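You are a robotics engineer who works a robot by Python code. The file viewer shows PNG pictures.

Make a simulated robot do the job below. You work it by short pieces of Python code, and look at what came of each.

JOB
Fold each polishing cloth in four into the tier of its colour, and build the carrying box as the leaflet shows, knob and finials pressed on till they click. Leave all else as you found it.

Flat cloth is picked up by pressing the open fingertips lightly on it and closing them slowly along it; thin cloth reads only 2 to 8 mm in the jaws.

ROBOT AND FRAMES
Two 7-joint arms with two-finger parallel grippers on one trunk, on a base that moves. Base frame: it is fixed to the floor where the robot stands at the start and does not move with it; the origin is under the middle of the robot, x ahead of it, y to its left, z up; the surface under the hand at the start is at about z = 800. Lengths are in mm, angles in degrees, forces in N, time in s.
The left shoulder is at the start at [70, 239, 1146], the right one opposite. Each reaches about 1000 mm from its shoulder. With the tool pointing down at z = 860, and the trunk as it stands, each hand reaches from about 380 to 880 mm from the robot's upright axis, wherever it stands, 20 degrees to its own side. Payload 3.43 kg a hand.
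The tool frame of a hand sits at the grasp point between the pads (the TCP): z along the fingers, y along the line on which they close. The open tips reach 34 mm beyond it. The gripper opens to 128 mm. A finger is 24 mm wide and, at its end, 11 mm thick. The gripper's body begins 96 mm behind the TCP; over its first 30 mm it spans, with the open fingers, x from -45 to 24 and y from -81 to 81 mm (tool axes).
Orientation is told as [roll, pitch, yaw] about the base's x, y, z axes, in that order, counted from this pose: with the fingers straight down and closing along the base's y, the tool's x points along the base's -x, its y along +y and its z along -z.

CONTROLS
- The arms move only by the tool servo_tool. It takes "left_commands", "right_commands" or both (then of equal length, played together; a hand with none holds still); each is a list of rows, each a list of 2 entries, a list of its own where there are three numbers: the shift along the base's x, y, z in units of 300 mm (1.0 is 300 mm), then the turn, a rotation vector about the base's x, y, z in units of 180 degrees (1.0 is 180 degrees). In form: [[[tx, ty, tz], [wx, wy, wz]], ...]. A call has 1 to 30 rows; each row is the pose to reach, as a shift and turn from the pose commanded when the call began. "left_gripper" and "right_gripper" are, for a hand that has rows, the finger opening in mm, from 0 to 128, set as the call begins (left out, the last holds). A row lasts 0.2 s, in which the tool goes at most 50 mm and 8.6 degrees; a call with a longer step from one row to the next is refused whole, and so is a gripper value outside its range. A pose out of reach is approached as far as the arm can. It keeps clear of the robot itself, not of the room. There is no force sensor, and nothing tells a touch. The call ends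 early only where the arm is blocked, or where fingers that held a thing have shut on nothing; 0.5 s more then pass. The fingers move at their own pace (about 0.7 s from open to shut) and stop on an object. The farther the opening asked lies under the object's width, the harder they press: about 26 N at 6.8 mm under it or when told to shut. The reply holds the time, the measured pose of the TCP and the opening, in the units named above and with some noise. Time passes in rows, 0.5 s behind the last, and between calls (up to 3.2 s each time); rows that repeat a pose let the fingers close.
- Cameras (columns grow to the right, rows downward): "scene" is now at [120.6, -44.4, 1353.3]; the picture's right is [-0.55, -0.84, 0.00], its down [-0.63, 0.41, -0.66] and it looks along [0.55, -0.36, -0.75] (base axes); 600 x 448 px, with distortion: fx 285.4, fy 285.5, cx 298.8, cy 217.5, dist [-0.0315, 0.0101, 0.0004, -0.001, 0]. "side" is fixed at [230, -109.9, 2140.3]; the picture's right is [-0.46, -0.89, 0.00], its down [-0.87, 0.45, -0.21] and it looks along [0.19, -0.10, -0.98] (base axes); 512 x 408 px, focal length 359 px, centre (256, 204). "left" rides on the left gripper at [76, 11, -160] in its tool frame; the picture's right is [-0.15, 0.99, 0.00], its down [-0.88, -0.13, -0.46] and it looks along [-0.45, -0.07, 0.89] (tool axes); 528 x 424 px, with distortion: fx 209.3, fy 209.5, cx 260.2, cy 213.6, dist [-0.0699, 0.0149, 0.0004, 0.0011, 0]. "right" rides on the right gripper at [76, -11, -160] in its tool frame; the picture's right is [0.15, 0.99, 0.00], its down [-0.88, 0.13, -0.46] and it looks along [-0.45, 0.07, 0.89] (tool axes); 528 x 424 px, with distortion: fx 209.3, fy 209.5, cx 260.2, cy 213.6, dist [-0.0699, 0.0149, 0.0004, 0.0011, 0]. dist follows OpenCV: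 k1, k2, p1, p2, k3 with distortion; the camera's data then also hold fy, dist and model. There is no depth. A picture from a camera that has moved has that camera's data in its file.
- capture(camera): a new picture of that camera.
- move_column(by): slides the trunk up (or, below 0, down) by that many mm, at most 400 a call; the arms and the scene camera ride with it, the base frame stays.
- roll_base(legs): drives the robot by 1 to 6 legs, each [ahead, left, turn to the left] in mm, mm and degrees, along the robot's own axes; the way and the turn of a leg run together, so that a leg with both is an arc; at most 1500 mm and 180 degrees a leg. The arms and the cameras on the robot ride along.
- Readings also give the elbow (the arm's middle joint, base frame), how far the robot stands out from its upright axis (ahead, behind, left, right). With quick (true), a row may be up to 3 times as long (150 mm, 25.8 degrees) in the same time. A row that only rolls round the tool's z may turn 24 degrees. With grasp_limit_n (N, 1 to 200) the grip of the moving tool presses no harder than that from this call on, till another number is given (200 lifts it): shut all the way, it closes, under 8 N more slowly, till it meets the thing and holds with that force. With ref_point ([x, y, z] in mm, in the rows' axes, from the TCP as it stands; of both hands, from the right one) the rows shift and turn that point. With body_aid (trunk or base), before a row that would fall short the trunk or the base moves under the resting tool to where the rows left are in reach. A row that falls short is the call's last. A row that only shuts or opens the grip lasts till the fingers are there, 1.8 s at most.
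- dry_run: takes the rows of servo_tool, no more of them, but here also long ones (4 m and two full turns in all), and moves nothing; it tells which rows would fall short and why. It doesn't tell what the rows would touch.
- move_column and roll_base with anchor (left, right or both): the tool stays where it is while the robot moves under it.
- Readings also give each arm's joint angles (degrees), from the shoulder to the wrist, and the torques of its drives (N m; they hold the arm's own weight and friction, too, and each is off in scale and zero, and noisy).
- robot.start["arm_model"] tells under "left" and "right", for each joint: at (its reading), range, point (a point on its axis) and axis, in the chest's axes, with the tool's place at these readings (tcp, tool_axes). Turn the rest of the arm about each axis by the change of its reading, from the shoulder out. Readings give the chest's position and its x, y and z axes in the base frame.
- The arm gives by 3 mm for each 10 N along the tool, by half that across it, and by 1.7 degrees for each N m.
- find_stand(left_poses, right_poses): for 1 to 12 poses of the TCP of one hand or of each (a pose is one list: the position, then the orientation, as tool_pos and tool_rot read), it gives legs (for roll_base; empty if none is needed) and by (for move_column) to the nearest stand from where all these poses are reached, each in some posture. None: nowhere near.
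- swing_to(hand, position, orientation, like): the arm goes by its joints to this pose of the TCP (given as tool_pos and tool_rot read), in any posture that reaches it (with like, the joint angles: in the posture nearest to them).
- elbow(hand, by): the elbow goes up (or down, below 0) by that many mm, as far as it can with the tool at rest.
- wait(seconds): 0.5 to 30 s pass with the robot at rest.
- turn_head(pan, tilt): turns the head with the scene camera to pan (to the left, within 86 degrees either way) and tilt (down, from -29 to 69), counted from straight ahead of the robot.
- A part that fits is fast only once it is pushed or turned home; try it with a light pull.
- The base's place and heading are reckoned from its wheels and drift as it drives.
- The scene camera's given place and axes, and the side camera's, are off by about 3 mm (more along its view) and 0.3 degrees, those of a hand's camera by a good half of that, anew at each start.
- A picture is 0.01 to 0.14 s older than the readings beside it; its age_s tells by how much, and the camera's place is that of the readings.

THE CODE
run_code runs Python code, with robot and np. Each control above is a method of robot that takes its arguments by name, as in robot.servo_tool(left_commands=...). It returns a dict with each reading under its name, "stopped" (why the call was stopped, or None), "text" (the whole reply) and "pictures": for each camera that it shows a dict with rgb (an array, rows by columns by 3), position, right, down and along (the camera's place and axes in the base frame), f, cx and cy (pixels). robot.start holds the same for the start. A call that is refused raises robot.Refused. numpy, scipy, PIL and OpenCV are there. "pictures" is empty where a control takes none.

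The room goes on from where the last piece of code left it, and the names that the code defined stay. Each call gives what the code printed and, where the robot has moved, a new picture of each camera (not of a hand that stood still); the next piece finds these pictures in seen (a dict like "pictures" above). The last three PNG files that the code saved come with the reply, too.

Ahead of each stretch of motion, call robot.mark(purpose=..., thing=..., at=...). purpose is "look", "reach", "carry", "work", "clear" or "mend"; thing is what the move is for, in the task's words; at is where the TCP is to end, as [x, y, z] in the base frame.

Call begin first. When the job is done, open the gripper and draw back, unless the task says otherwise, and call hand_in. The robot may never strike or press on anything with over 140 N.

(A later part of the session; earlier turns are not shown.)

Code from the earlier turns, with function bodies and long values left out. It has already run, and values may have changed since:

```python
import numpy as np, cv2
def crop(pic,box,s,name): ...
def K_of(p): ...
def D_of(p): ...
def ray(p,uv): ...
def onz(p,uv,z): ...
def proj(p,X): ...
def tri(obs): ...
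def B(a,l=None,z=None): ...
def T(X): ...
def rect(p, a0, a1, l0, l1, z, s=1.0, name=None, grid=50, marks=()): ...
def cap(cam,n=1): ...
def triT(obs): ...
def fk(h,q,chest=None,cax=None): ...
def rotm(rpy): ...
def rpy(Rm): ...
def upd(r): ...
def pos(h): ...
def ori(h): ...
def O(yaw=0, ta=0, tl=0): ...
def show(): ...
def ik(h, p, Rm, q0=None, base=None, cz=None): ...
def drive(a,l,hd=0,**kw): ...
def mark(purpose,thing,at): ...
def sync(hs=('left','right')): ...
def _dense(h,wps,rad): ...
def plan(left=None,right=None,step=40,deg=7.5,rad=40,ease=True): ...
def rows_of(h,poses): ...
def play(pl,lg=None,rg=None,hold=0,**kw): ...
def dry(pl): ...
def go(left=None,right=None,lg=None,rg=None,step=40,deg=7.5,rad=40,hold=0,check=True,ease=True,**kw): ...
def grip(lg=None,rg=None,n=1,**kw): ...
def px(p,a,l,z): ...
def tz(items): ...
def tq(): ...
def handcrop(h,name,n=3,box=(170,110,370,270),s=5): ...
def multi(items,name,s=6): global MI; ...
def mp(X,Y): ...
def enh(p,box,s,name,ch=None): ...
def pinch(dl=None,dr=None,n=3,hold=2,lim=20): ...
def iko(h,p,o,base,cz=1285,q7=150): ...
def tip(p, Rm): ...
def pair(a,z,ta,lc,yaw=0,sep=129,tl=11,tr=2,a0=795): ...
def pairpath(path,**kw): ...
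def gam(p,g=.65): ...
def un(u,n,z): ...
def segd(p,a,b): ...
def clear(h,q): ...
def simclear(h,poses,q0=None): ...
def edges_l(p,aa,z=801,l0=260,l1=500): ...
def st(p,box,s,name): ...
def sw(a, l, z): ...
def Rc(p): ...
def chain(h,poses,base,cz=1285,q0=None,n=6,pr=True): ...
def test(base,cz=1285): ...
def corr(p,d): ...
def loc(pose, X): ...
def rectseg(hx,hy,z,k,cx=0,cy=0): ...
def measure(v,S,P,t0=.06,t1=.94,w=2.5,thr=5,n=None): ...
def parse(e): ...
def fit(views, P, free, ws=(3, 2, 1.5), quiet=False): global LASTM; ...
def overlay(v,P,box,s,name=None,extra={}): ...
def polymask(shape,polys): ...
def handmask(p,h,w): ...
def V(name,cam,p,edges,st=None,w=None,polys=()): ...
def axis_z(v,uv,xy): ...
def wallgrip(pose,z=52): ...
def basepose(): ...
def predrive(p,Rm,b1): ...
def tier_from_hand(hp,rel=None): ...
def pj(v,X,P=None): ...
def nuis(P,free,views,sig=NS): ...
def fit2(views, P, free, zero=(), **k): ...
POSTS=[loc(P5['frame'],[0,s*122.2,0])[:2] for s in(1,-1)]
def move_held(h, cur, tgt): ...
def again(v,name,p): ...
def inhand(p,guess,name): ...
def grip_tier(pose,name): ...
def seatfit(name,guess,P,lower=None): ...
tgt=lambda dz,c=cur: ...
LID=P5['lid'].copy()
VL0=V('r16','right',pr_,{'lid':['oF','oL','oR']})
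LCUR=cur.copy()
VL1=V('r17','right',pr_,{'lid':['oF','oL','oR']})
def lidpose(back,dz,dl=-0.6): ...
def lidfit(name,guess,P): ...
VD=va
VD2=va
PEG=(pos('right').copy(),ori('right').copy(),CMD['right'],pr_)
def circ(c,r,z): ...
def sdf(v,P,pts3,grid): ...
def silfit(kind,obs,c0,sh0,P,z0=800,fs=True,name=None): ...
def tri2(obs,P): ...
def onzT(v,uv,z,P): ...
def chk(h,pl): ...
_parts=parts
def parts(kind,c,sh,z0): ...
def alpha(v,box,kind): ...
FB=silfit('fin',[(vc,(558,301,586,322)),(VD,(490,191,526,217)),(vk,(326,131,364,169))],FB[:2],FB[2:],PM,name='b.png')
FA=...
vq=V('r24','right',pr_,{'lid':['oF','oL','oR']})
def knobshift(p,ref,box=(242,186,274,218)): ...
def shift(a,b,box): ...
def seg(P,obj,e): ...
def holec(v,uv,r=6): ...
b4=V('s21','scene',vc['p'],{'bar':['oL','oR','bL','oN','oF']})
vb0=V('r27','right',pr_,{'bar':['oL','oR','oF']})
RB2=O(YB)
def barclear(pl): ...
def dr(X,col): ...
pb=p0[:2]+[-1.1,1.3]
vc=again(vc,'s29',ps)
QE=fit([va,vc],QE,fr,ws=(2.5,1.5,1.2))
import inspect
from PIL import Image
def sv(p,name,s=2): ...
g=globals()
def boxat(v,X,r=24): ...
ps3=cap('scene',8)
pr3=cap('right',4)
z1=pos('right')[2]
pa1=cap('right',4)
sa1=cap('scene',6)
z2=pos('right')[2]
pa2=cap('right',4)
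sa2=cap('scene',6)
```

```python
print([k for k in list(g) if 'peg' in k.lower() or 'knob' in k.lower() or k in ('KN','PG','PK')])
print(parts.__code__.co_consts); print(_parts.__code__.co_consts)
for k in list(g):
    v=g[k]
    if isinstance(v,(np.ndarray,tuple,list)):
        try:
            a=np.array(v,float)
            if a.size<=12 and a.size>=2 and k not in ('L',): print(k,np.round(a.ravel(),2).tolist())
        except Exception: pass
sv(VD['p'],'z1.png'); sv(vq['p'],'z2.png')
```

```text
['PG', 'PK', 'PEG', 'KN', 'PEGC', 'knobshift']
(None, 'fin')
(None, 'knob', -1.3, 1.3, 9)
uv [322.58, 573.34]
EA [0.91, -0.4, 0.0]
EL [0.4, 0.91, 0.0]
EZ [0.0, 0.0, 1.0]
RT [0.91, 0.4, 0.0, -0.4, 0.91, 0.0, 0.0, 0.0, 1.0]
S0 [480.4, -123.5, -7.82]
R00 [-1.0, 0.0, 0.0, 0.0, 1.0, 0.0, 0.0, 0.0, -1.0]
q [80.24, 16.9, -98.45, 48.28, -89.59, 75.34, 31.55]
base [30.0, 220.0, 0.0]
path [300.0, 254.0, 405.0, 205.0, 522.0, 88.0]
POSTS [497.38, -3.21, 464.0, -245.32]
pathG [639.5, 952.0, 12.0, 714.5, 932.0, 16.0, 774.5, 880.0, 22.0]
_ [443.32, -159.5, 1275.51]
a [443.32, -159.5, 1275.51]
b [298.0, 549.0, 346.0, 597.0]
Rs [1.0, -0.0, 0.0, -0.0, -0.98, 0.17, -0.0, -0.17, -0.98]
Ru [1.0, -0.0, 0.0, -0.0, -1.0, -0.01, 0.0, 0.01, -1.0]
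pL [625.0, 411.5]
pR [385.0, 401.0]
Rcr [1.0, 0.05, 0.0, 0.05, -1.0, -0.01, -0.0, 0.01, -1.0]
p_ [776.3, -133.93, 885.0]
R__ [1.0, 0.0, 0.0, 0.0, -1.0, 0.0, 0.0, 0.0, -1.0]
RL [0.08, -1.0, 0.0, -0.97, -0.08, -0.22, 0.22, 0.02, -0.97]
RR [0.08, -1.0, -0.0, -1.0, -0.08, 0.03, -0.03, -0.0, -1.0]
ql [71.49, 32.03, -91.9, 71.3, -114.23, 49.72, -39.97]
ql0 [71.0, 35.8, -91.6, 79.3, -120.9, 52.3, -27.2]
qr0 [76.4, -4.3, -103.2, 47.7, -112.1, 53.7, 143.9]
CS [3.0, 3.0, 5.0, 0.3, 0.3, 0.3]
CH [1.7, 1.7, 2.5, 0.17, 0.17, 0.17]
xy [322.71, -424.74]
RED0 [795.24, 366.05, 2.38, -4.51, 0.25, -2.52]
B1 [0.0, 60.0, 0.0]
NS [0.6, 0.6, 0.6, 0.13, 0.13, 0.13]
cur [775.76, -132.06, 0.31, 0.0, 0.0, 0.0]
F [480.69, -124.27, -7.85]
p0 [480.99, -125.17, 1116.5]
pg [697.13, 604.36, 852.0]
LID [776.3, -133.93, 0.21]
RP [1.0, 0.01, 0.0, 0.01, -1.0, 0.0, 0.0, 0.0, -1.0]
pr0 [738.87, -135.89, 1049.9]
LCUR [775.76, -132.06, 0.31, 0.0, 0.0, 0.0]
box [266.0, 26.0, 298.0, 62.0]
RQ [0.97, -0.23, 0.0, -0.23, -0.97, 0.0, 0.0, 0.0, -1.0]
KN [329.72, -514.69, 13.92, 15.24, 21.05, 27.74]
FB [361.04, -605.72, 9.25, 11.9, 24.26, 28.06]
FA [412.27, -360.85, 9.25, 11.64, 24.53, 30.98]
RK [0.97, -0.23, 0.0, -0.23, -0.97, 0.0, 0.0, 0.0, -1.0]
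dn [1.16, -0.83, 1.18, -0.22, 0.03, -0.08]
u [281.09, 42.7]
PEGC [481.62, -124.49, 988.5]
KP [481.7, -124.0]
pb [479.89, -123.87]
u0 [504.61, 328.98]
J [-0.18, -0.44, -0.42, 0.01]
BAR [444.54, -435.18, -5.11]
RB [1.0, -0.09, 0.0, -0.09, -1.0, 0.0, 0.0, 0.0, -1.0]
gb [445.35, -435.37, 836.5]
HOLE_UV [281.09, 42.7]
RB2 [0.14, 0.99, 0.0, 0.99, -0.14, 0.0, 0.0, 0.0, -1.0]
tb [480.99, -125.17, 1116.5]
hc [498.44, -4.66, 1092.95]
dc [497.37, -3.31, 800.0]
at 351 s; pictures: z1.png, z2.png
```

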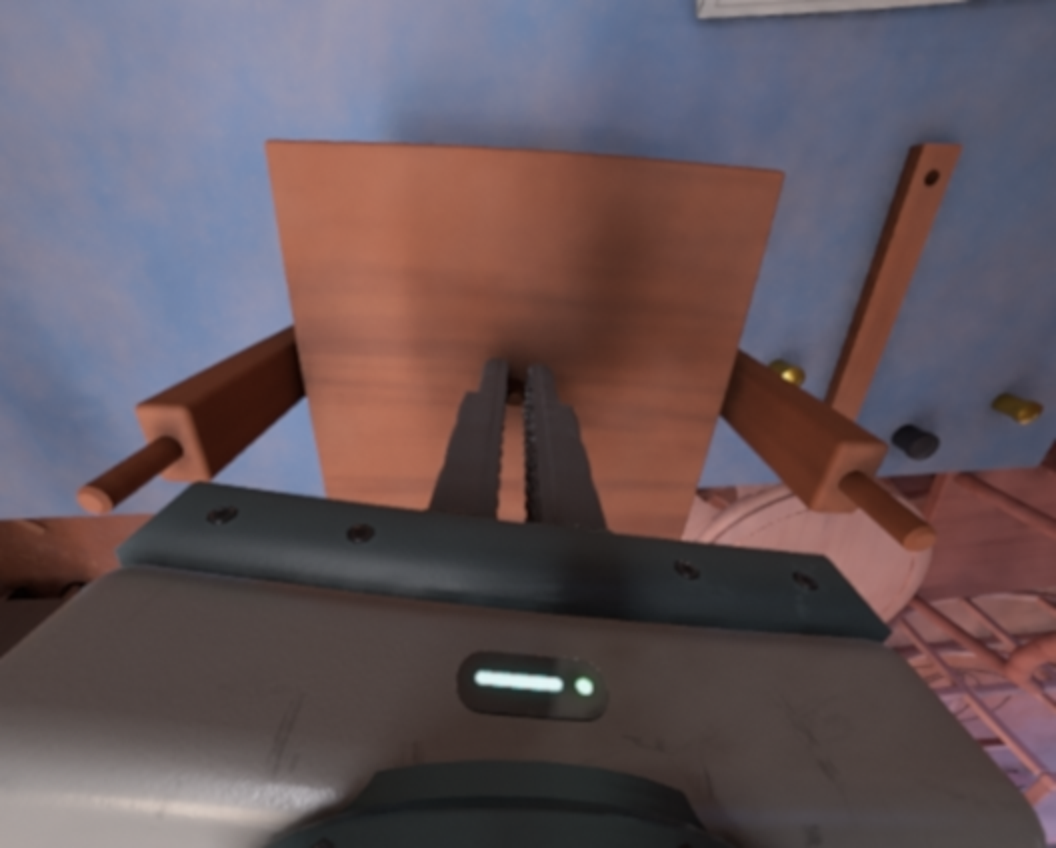

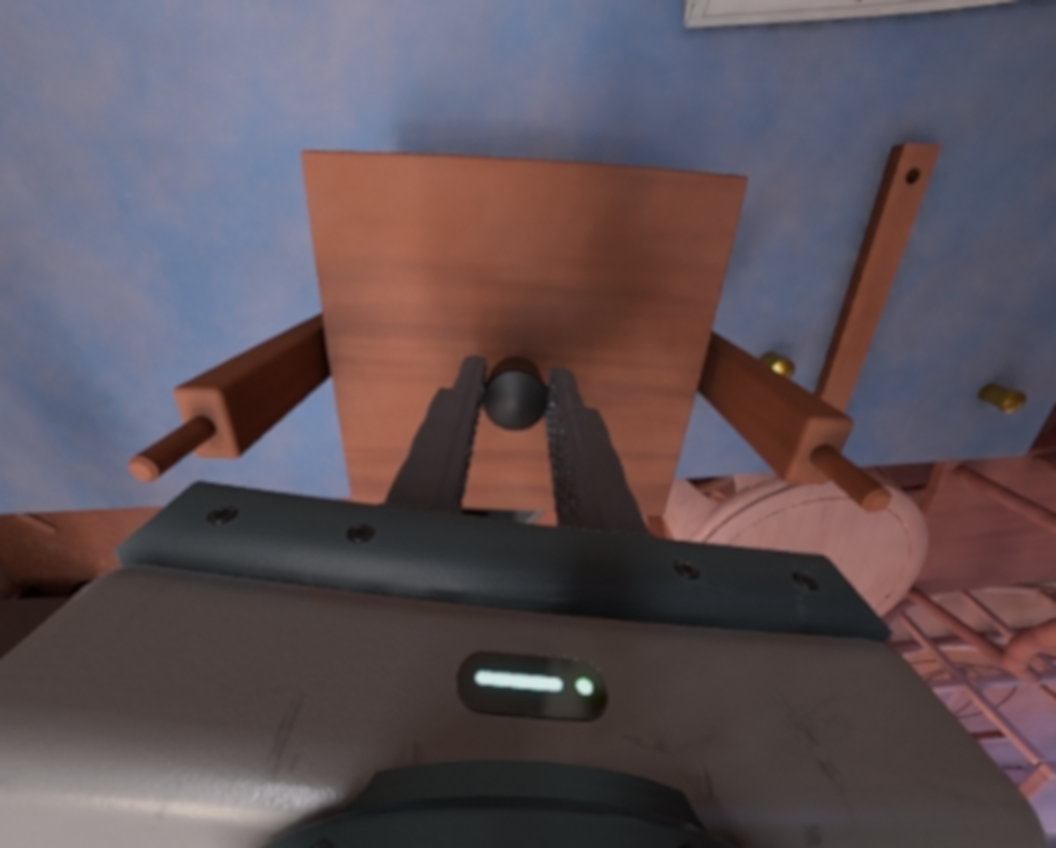

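```python
print(type(PEG), PEG if not isinstance(PEG,dict) else {k:PEG[k] for k in list(PEG)[:8]})
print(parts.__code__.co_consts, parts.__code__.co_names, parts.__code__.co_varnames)
for kind in ['fin','peg','knob']:
    try: print(kind, parts(kind,*[[9.25,11.7,24.4,30]]) )
    except Exception as e: print(kind,'err',e)
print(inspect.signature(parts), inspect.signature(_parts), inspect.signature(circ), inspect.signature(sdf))
print(vb0['edges'], vb0['name'])
sv(vb0['p'],'z1.png')
multi([(VD['p'],(440,60,490,110)),(vq['p'],(430,60,480,110))],'z2.png',s=12)
```

```text
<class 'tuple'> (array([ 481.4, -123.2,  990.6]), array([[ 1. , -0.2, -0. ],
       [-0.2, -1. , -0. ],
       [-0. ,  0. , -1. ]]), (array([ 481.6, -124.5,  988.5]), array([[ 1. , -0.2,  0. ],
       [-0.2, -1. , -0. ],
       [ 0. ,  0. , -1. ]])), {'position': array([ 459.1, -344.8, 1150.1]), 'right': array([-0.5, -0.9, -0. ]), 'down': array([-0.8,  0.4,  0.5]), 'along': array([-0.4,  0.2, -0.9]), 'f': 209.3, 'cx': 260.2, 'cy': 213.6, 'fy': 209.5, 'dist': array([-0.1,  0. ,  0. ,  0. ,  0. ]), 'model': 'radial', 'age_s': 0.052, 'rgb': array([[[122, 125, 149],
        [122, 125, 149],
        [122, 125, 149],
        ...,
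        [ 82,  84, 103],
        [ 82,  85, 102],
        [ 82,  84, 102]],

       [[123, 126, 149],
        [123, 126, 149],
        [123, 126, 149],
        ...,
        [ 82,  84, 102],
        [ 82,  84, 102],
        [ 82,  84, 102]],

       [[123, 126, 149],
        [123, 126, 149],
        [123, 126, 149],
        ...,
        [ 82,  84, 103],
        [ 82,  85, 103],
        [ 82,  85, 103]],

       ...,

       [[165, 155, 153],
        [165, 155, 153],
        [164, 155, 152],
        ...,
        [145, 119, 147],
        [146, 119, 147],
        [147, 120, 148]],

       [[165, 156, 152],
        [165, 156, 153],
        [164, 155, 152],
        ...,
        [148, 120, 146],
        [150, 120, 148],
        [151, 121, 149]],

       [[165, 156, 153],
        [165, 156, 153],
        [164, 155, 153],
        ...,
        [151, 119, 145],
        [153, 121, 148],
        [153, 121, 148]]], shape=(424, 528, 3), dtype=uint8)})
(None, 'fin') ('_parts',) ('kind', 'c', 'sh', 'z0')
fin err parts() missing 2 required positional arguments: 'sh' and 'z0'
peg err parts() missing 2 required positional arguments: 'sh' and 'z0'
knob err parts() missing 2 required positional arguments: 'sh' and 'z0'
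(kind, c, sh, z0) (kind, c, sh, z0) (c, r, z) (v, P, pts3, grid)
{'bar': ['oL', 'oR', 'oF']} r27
at 351 s; pictures: z1.png, z2.png
```

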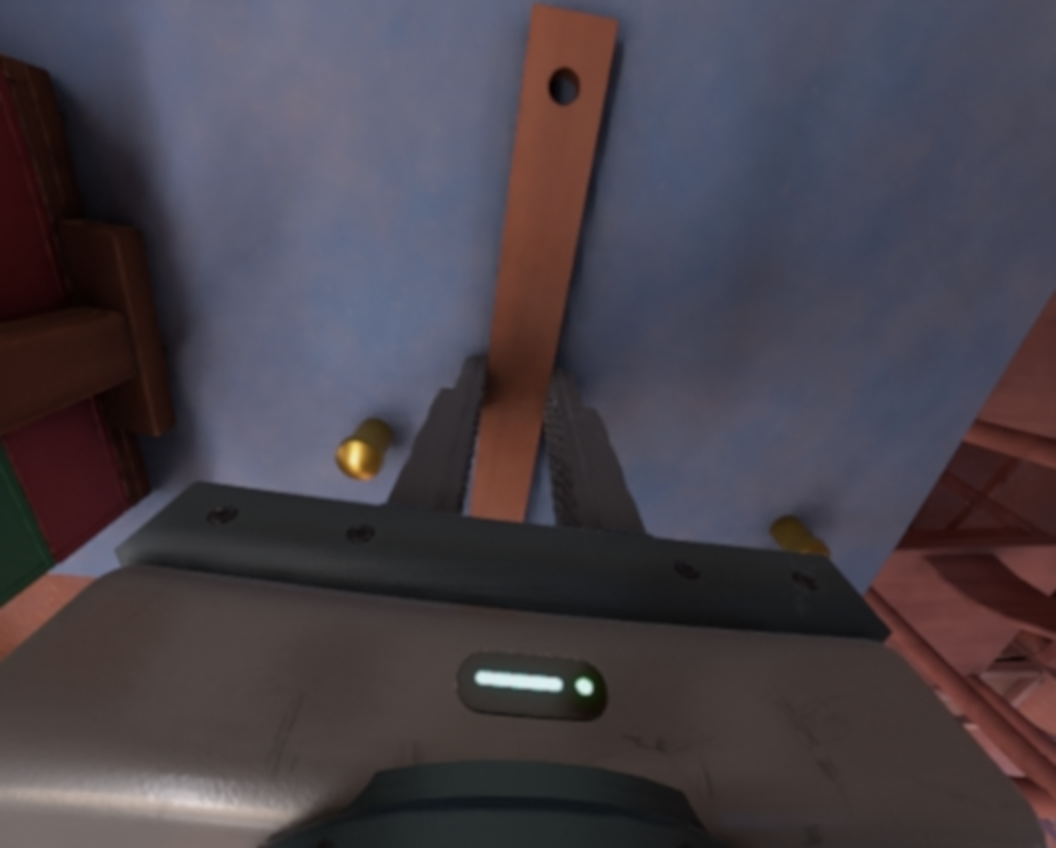

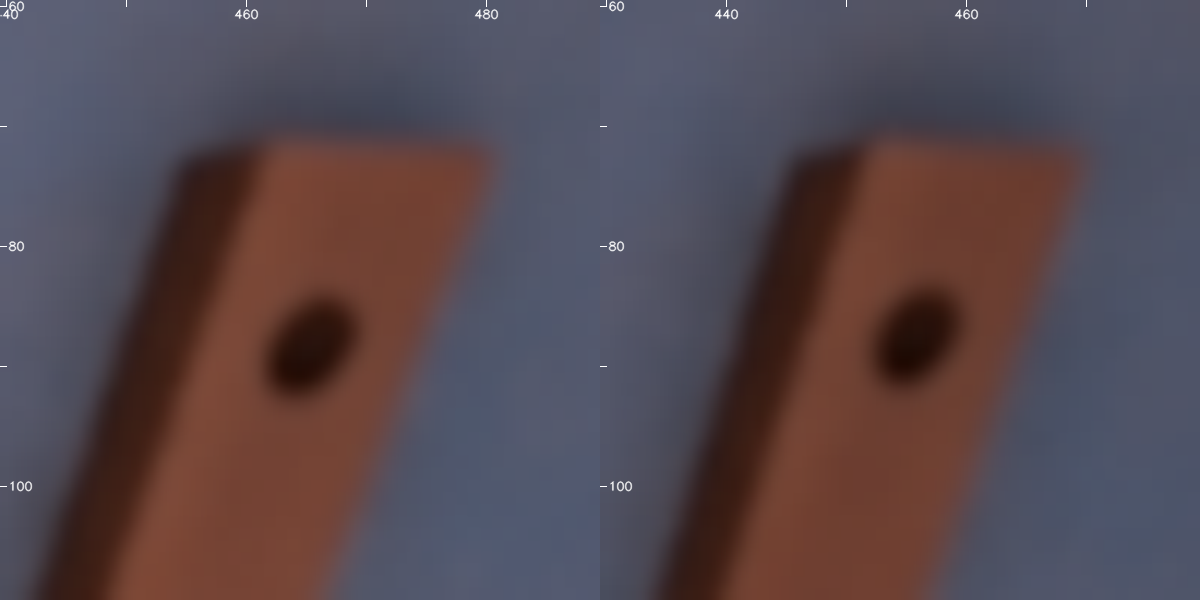

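```python
print(VL0['edges'],VL1['edges'],VL0['st'],VL1['st'])
sv(VL0['p'],'z1.png'); sv(VL1['p'],'z2.png'); sv(b4['p'],'z3.png')
print(LID,LCUR)
```

```text
{'lid': ['oF', 'oL', 'oR']} {'lid': ['oF', 'oL', 'oR']} None None
[ 776.3 -133.9    0.2] [ 775.8 -132.1    0.3    0.     0.     0. ]
at 351 s; pictures: z1.png, z2.png, z3.png
```

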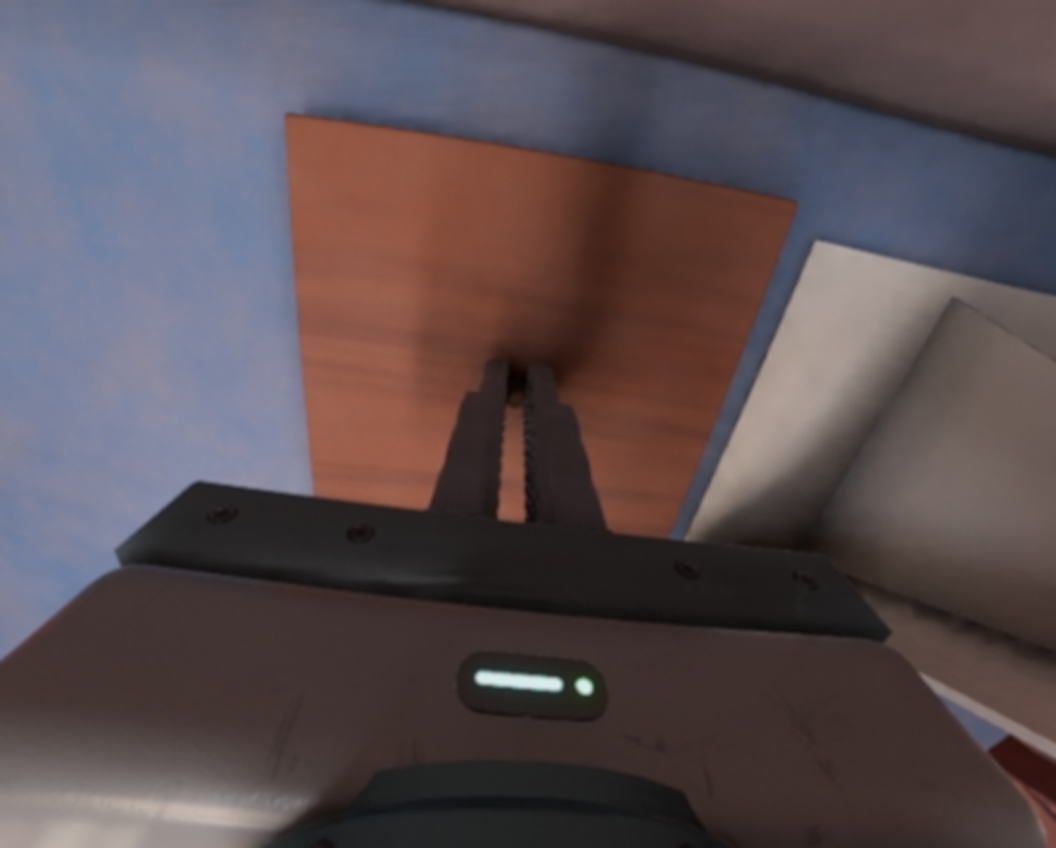

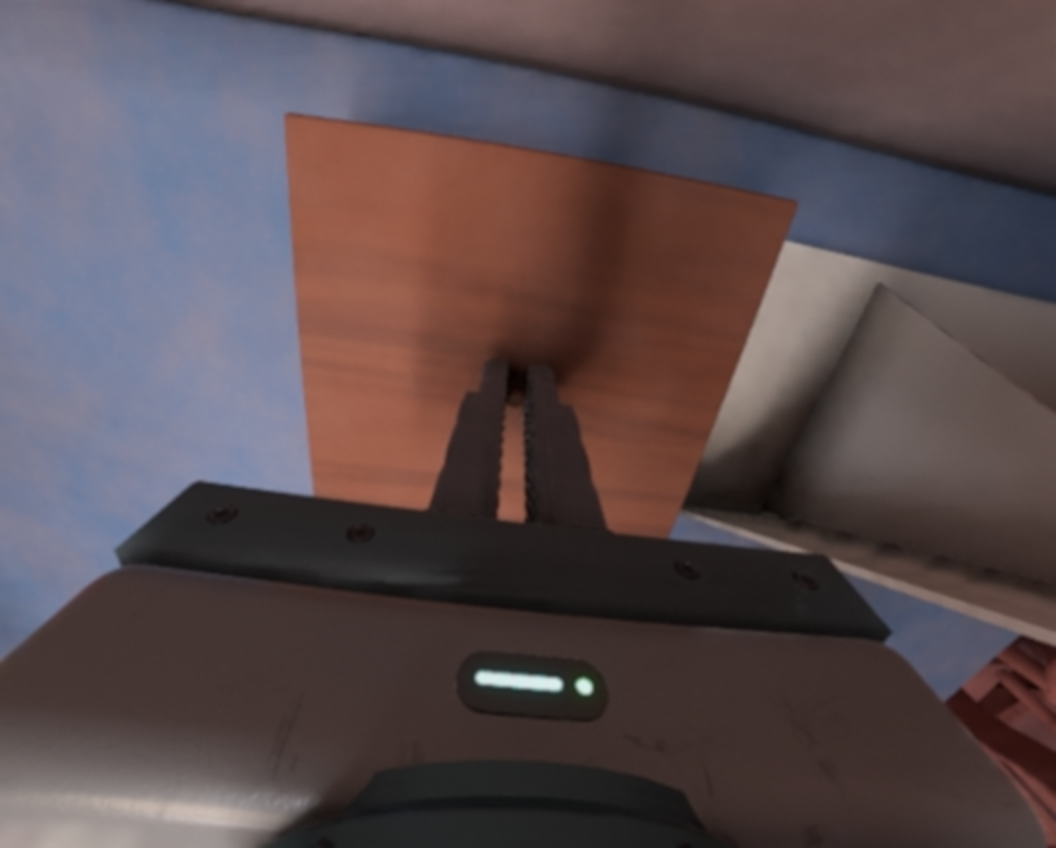

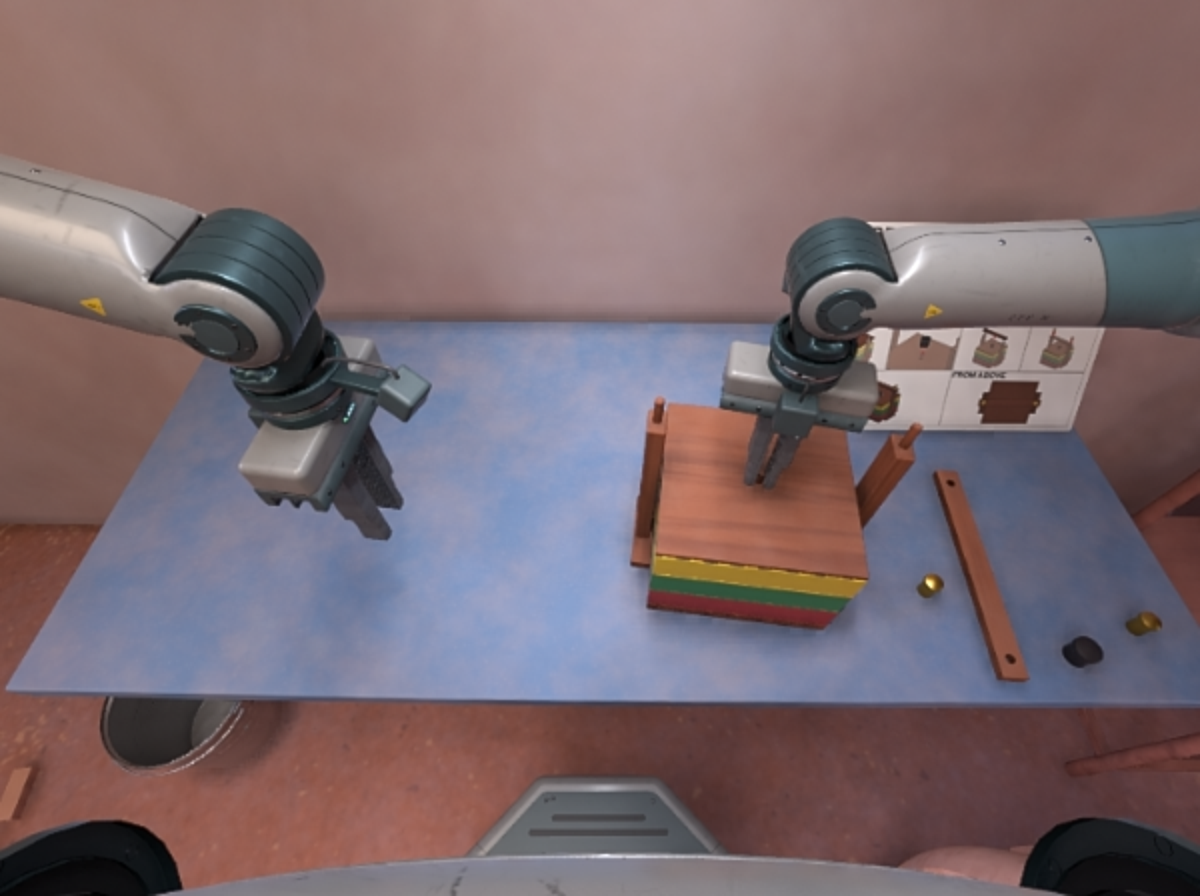

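```python
import cv2
def ovc(v,P,box,s,circles,name,gam_=0.6):
    a=np.clip(v['p']['rgb'],0,255)[box[1]:box[3],box[0]:box[2]]/255.
    im=np.array(Image.fromarray((a**gam_*255).astype(np.uint8)).resize(((box[2]-box[0])*s,(box[3]-box[1])*s),Image.BICUBIC))
    for (c,r_,z,col) in circles:
        t=np.linspace(0,2*np.pi,40)
        X=np.c_[c[0]+r_*np.cos(t),c[1]+r_*np.sin(t),np.full(40,z)]
        for u_ in pj(v,X,P):
            if np.all(np.isfinite(u_)): cv2.circle(im,(int(round((u_[0]-box[0]+.5)*s)),int(round((u_[1]-box[1]+.5)*s))),1,col,-1)
    if name: Image.fromarray(im).save(name)
    return im
pc_=(481.4,-123.6)
i1=ovc(VD2,QE,(240,170,276,212),16,[(pc_,5,954.8,(0,255,255)),(pc_,4,970.5,(0,255,0)),(pc_,4,974.5,(255,255,0))],None,0.45)
i2=ovc(VD,QE,(30,225,66,267),16,[(POSTS[0],4,1072,(0,255,0)),(POSTS[0],4,1075,(255,255,0))],None)
i3=ovc(VD,QE,(438,245,474,287),16,[(POSTS[1],4,1072,(0,255,0)),(POSTS[1],4,1075,(255,255,0))],None)
Image.fromarray(np.hstack([i1,i2,i3])).save('z1.png')
```

```text
at 351 s; pictures: z1.png
```

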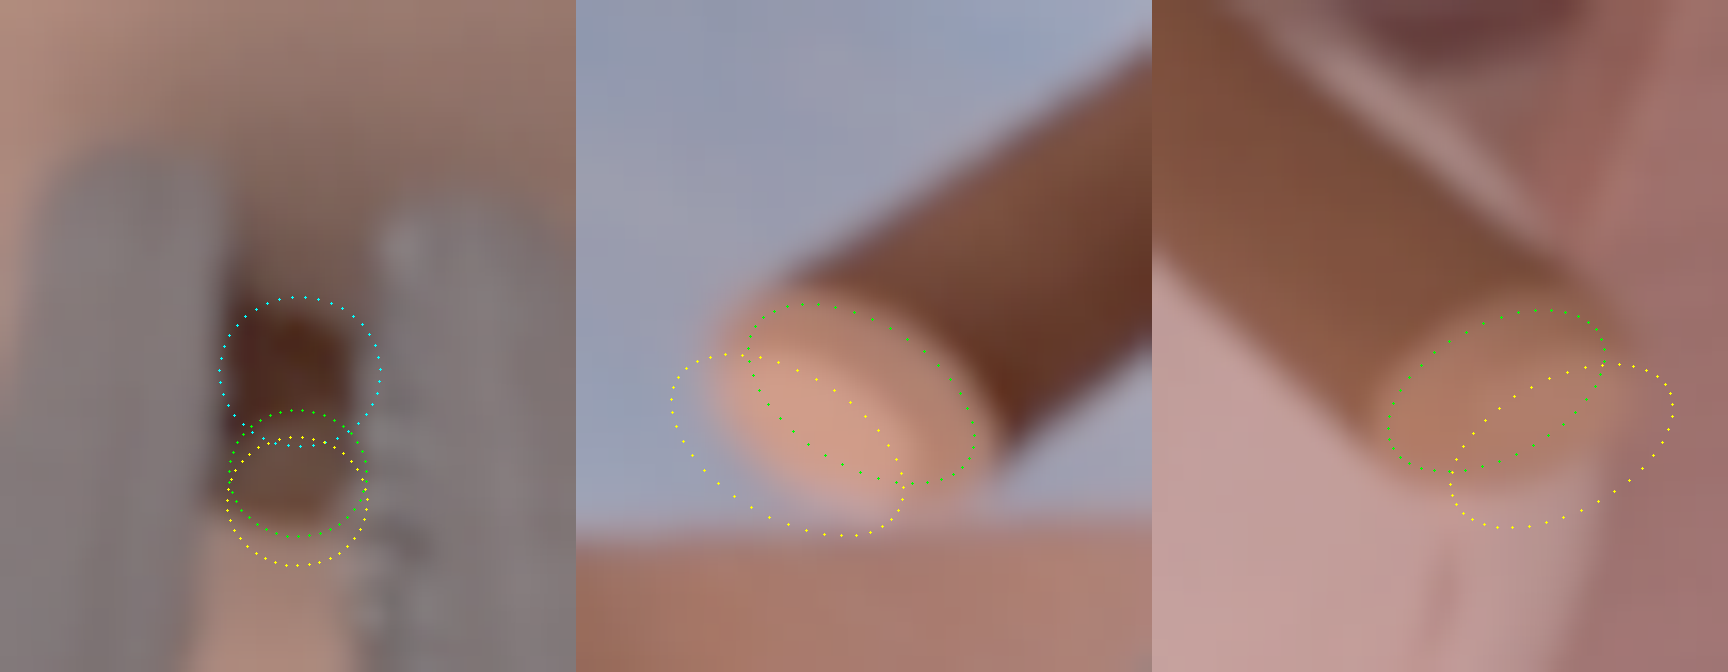

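```python
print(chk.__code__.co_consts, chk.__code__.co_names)
def handpts(p,Rm,w=50):
    pts=[]
    for x in (-45,-10,24):
        for y in np.linspace(-81,81,9):
            for z in (-96,-111,-126,-150): pts.append((x,y,z))
    for x in (40,60,80,100):
        for y in (-35,-11,13):
            for z in (-145,-165,-190): pts.append((x,y,z))
    for t in np.linspace(0,2*np.pi,12,endpoint=False):
        for z in (-170,-200,-240,-280): pts.append((55*np.cos(t),55*np.sin(t),z))
    for sg in (-1,1):
        for x in (-12,12):
            for z,th in ((35,11),(10,14),(-30,22),(-70,30)): 
                pts.append((x,sg*(w/2+th),z)); pts.append((x,sg*w/2,z))
    return p+np.array(pts,float)@Rm.T
def boxd(X,c,ang,h,z0,z1):
    t=np.radians(ang); d=X[:,:2]-np.array(c[:2]); u=d@[np.cos(t),np.sin(t)]; v_=d@[-np.sin(t),np.cos(t)]
    q=np.c_[np.abs(u)-h[0],np.abs(v_)-h[1],np.maximum(z0-X[:,2],X[:,2]-z1)]
    return (np.linalg.norm(np.maximum(q,0),axis=1)+np.minimum(q.max(1),0)).min()
def clr(p,Rm,w=50,extra=None):
    X=handpts(np.array(p,float),Rm,w)
    if extra is not None: X=np.vstack([X,np.array(p,float)+np.array(extra,float)@Rm.T])
    c=(480.7,-124.3)
    return min(boxd(X,c,-7.85,(104,109),800,956),boxd(X,c,-7.85,(15,144),1043,1057),
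      boxd(X,POSTS[0],-7.85,(16,10),800,1043),boxd(X,POSTS[1],-7.85,(16,10),800,1043),
      boxd(X,POSTS[0],-7.85,(5,5),800,1074),boxd(X,POSTS[1],-7.85,(5,5),800,1074),boxd(X,c,-7.85,(45,140),800,816))
for yw in (166,180,190,200,210,220,240):
    print(yw,round(min(clr([FA[0],FA[1],z],O(yw),45) for z in np.arange(841,1130,8)),1))
multi([(vb0['p'],(160,202,204,246))],'z1.png',s=16)
print(FA,FB)
```

```text
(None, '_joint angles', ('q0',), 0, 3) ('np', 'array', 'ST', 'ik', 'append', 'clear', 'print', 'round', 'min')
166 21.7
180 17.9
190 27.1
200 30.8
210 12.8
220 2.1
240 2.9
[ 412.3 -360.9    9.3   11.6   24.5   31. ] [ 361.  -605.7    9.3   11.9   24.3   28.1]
at 351 s; pictures: z1.png
```

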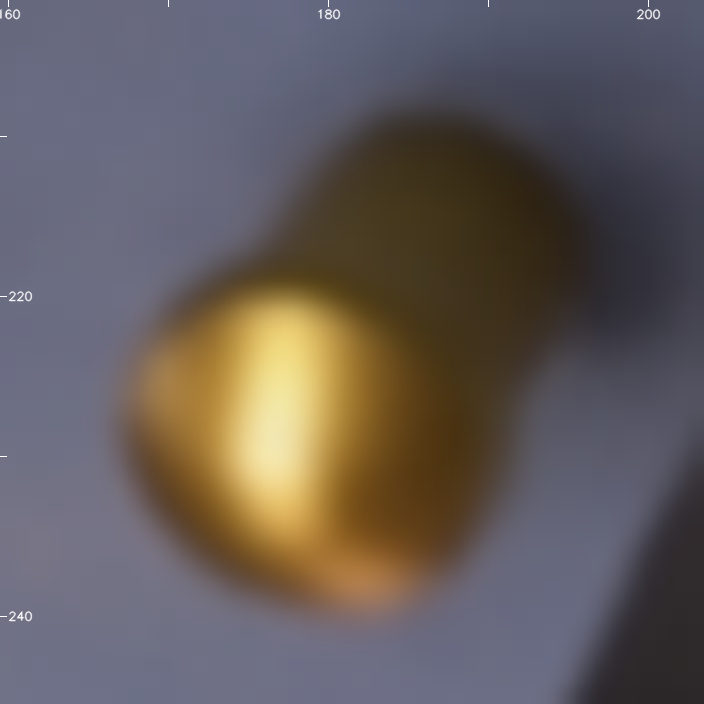

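```python
RF=O(195)
wp=[(np.array([pb[0],pb[1],1118.]),RB2),(np.array([440,-240,1125.]),O(225)),(np.array([408,-368,1075.]),RF),(np.array([FA[0],FA[1],960.]),RF),(np.array([FA[0],FA[1],880.]),RF)]
pl=plan(right=wp,step=40,rad=40)
print(type(pl),pl.keys() if isinstance(pl,dict) else len(pl))
for p_,R_ in pl['right']: print(np.round(p_,0),round(clr(p_,R_,46),1))
print(dry(pl))
```

```text
<class 'dict'> dict_keys(['right'])
[ 480. -124. 1095.] 7.6
[ 476. -136. 1118.] 26.4
[ 468. -158. 1120.] 28.1
[ 460. -182. 1121.] 29.5
[ 452. -205. 1123.] 16.4
[ 445. -228. 1122.] 14.3
[ 437. -255. 1118.] 16.3
[ 428. -286. 1107.] 25.9
[ 421. -318. 1095.] 34.7
[ 413. -347. 1081.] 56.4
[ 409. -364. 1055.] 69.8
[ 410. -364. 1016.] 63.9
[ 412. -362.  976.] 38.0
[ 412. -361.  937.] 33.8
[ 412. -361.  898.] 33.7
[ 412. -361.  880.] 36.1
every row is in reach
at 351 s; pictures: scene, side
```

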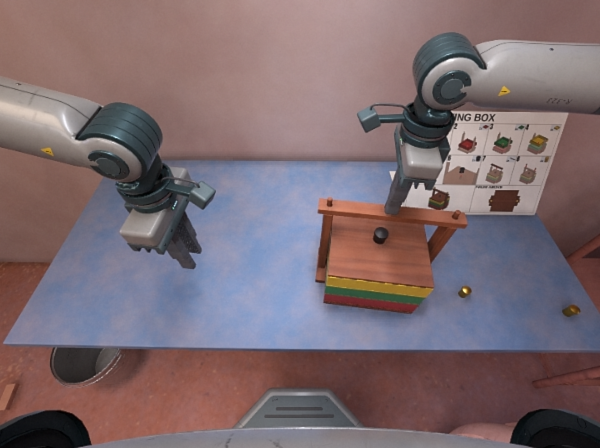

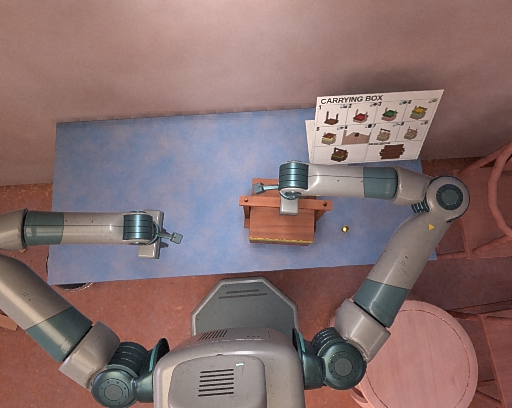

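```python
mark('clear','draw back from the seated bar',[pb[0],pb[1],1105])
r=go(right=[(np.array([pb[0],pb[1],1105.]),RB2)],step=20)
mark('reach','first finial',[FA[0],FA[1],841.5])
wp=[(np.array([474,-140,1130.]),O(257)),(np.array([436,-245,1135.]),O(225)),(np.array([408,-368,1080.]),RF),(np.array([FA[0],FA[1],960.]),RF),(np.array([FA[0],FA[1],880.]),RF)]
pl=plan(right=wp,step=40,rad=40)
print([round(clr(p_,R_,46)) for p_,R_ in pl['right']])
r=play(pl,rg=46)
show()
f1=cap('right',5); sv(f1,'r.png')
```

```text
right at [ 479.1 -123.1 1105.5] err [-0.8  0.7  0.5] [-0.2  0.   0.1] w 0.0 elb [ 397.2 -452.1 1340. ]
[31, 39, 40, 25, 23, 27, 32, 39, 59, 71, 64, 38, 34, 34, 36]
right at [ 412.1 -360.   880.8] err [-0.1  0.8  0.8] [ 0.2  0.1 -0.3] w 46.2 elb [ 197.6 -589.4 1249. ]
left pos [ 399.8  259.4 1050. ] rpy [-0.4  0.1 82.2] w 21.8 elb [ 372.4  580.6 1396. ] q [ 113.5   45.4 -117.5  141.4  -88.1   70.8   -5.6]
right pos [ 412.1 -360.   880.8] rpy [  -0.2   -0.1 -165.3] w 46.2 elb [ 197.6 -589.4 1249. ] q [  80.3   75.8 -108.4  125.2 -108.9   69.    38.3]
base [ 0.1 61.8] -0.09999999999999787 chest [   3.4   57.3 1281.2] t 356.3 stopped None
at 356 s; pictures: scene, right, side, r.png
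```

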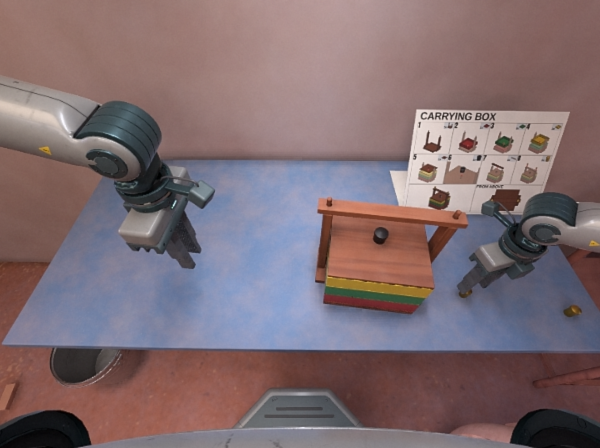

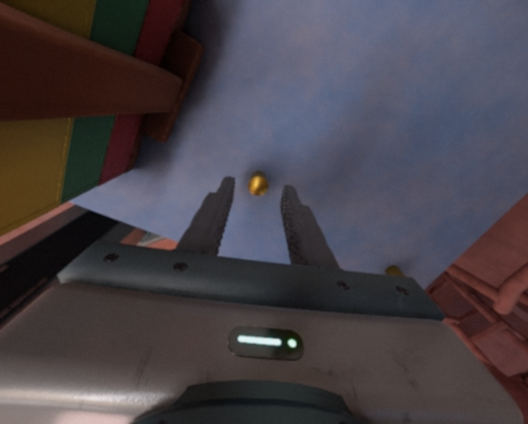

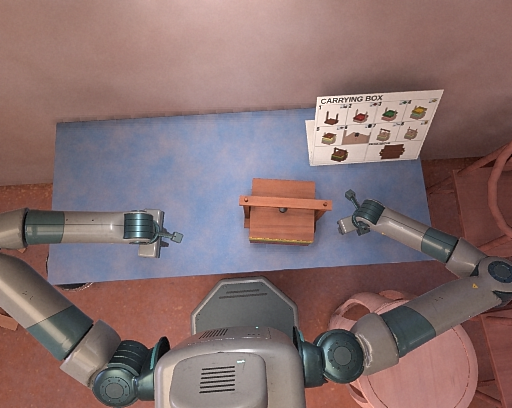

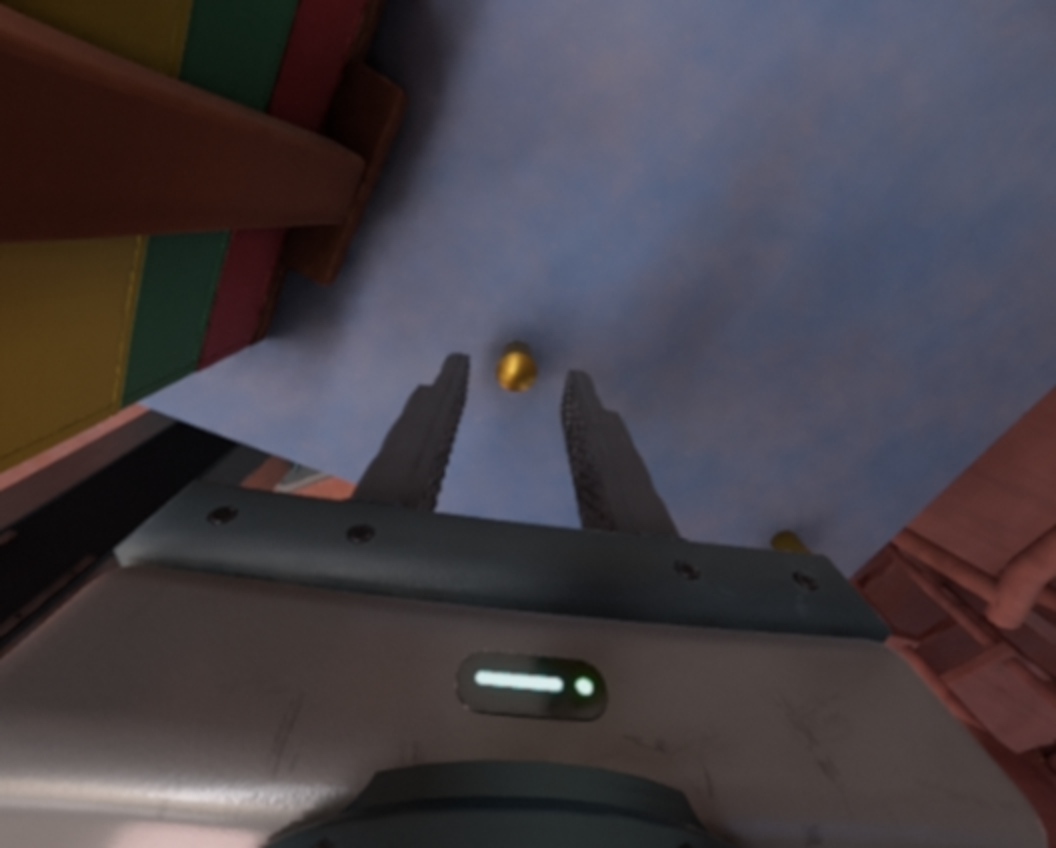

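```python
vf1=V('r30','right',f1,{})
obs=[(vf1,(242,164,275,202)),(vb0,(160,202,204,246))]
try:
    res=silfit('fin',obs,FA[:2],FA[2:],QE,800,True,'z1.png'); print(res)
    res2=silfit('fin',obs[:1],FA[:2],res[2:] if not isinstance(res,tuple) else res[1],QE,800,False,'z2.png'); print(res2)
except Exception as e:
    import traceback; traceback.print_exc()
print([ (np.round(p_.min(0),1),np.round(p_.max(0),1)) for p_ in parts('fin',np.array([0,0.]),FA[2:],0)])
```

```text
[ 412.3 -359.8    9.5   11.6   23.    31. ]
[ 412.  -359.6]
[(array([-9.3, -9.3,  0. ]), array([ 9.3,  9.3, 24.5])), (array([-11.6, -11.6,  18.3]), array([11.6, 11.6, 30.7]))]
at 356 s; pictures: z1.png, z2.png
```

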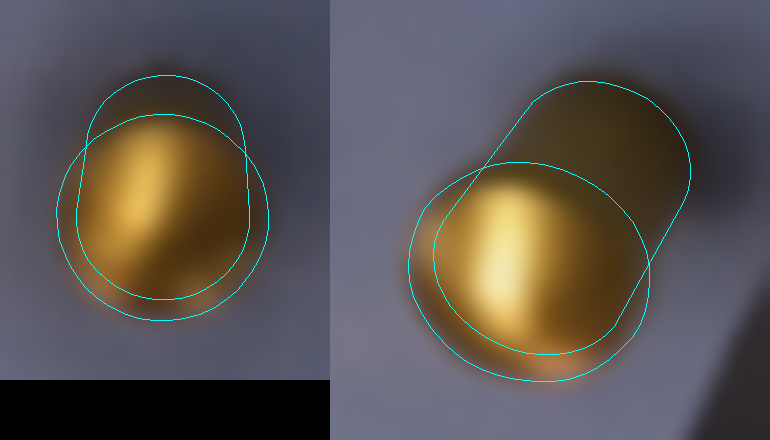

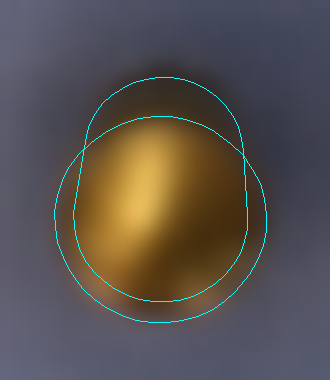

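```python
SHF=np.array([9.5,11.6,23.3,31.])
r=go(right=[(np.array([412.3,-360.6,841.5]),RF)],step=16)
r=grip(rg=0,n=1)
show()
GA=(pos('right').copy(),ori('right').copy())
f2=cap('right',5)
vf2=V('r31','right',f2,{})
multi([(f2,(225,165,292,225))],'z1.png',s=12)
```

```text
right at [ 412.6 -359.3  842.5] err [0.3 1.3 1. ] [ 0.2  0.1 -0.3] w 46.2 elb [ 211.8 -584.2 1238. ]
right at [ 412.2 -359.3  842.2] err [-0.1  1.3  0.7] [ 0.2  0.3 -0.3] w 22.5 elb [ 211.8 -584.2 1238. ]
left pos [ 399.8  259.4 1049.9] rpy [-0.4  0.1 82.2] w 21.8 elb [ 372.4  580.6 1396. ] q [ 113.5   45.4 -117.5  141.4  -88.1   70.7   -5.6]
right pos [ 412.2 -359.3  842.2] rpy [  -0.3   -0.2 -165.3] w 22.5 elb [ 211.8 -584.2 1238. ] q [  77.8   73.4 -111.9  122.1 -112.3   64.1   39.6]
base [ 0.1 61.8] -0.09999999999999787 chest [   3.4   57.3 1281.3] t 358.4 stopped None
at 358 s; pictures: scene, right, side, z1.png
```

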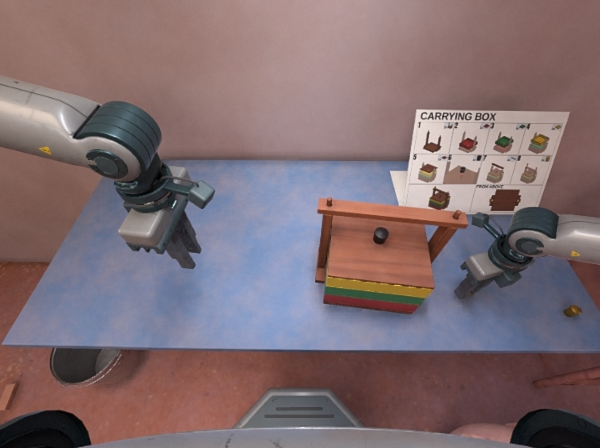

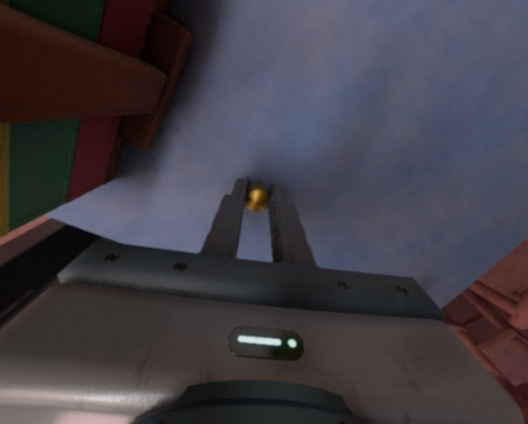

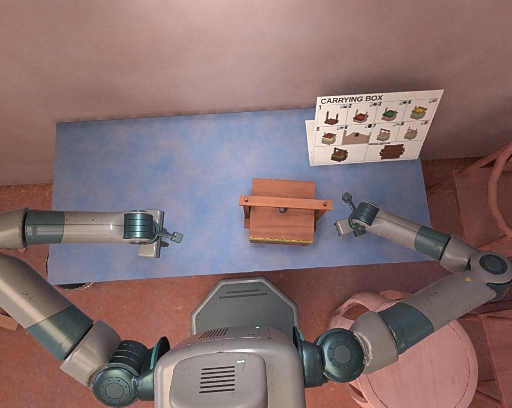

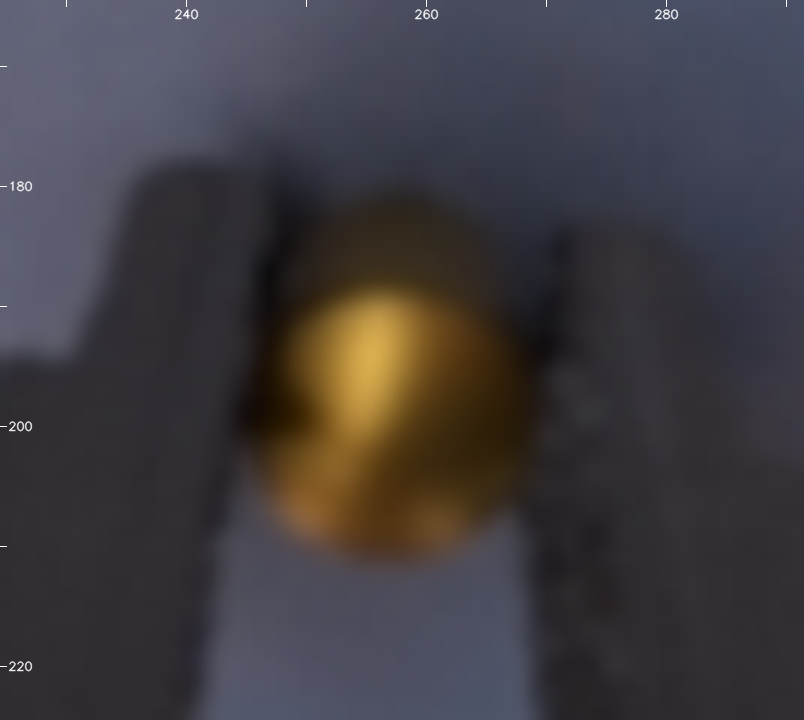

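```python
FINX=[(9.5*np.cos(t),9.5*np.sin(t),42.2) for t in np.linspace(0,2*np.pi,8,endpoint=False)]
tg=np.array([464.3,-246.3])
mark('carry','first finial to the right post',[tg[0],tg[1],1099])
wp=[(np.array([412.3,-360.6,1000.]),RF),(np.array([414,-356,1105.]),RF),(np.array([445,-290,1142.]),RF),(np.array([tg[0],tg[1],1128.]),RF)]
pl=plan(right=wp,step=40,rad=45)
cl_=[round(clr(p_,R_,23,FINX)) for p_,R_ in pl['right']]; print(cl_)
assert min(cl_)>8
r=play(pl); show()
f3=cap('right',6); vf3=V('r32','right',f3,{}); s3_=cap('scene',6)
sv(f3,'r.png')
multi([(f2,(225,160,292,225)),(f3,(225,160,292,225))],'z1.png',s=10)
multi([(s3_,(430,180,485,240))],'z2.png',s=12)
```

```text
[37, 34, 34, 38, 64, 71, 67, 50, 37, 17, 12]
right at [ 464.4 -245.4 1128.8] err [0.1 0.9 0.8] [ 0.2  0.3 -0.3] w 22.5 elb [ 296.3 -540.4 1343. ]
left pos [ 399.6  259.5 1050.1] rpy [-0.4  0.1 82.2] w 21.8 elb [ 373.3  581.  1396. ] q [ 113.5   45.4 -117.6  141.6  -88.3   70.7   -5.5]
right pos [ 464.4 -245.4 1128.8] rpy [  -0.3   -0.2 -165.3] w 22.5 elb [ 296.3 -540.4 1343. ] q [105.3  60.7 -93.9 127.2 -78.2  92.8  51.5]
base [ 0.1 61.8] -0.09999999999999787 chest [   3.7   57.6 1281.9] t 361.2 stopped None
at 361 s; pictures: scene, right, side, r.png, z1.png, z2.png
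```

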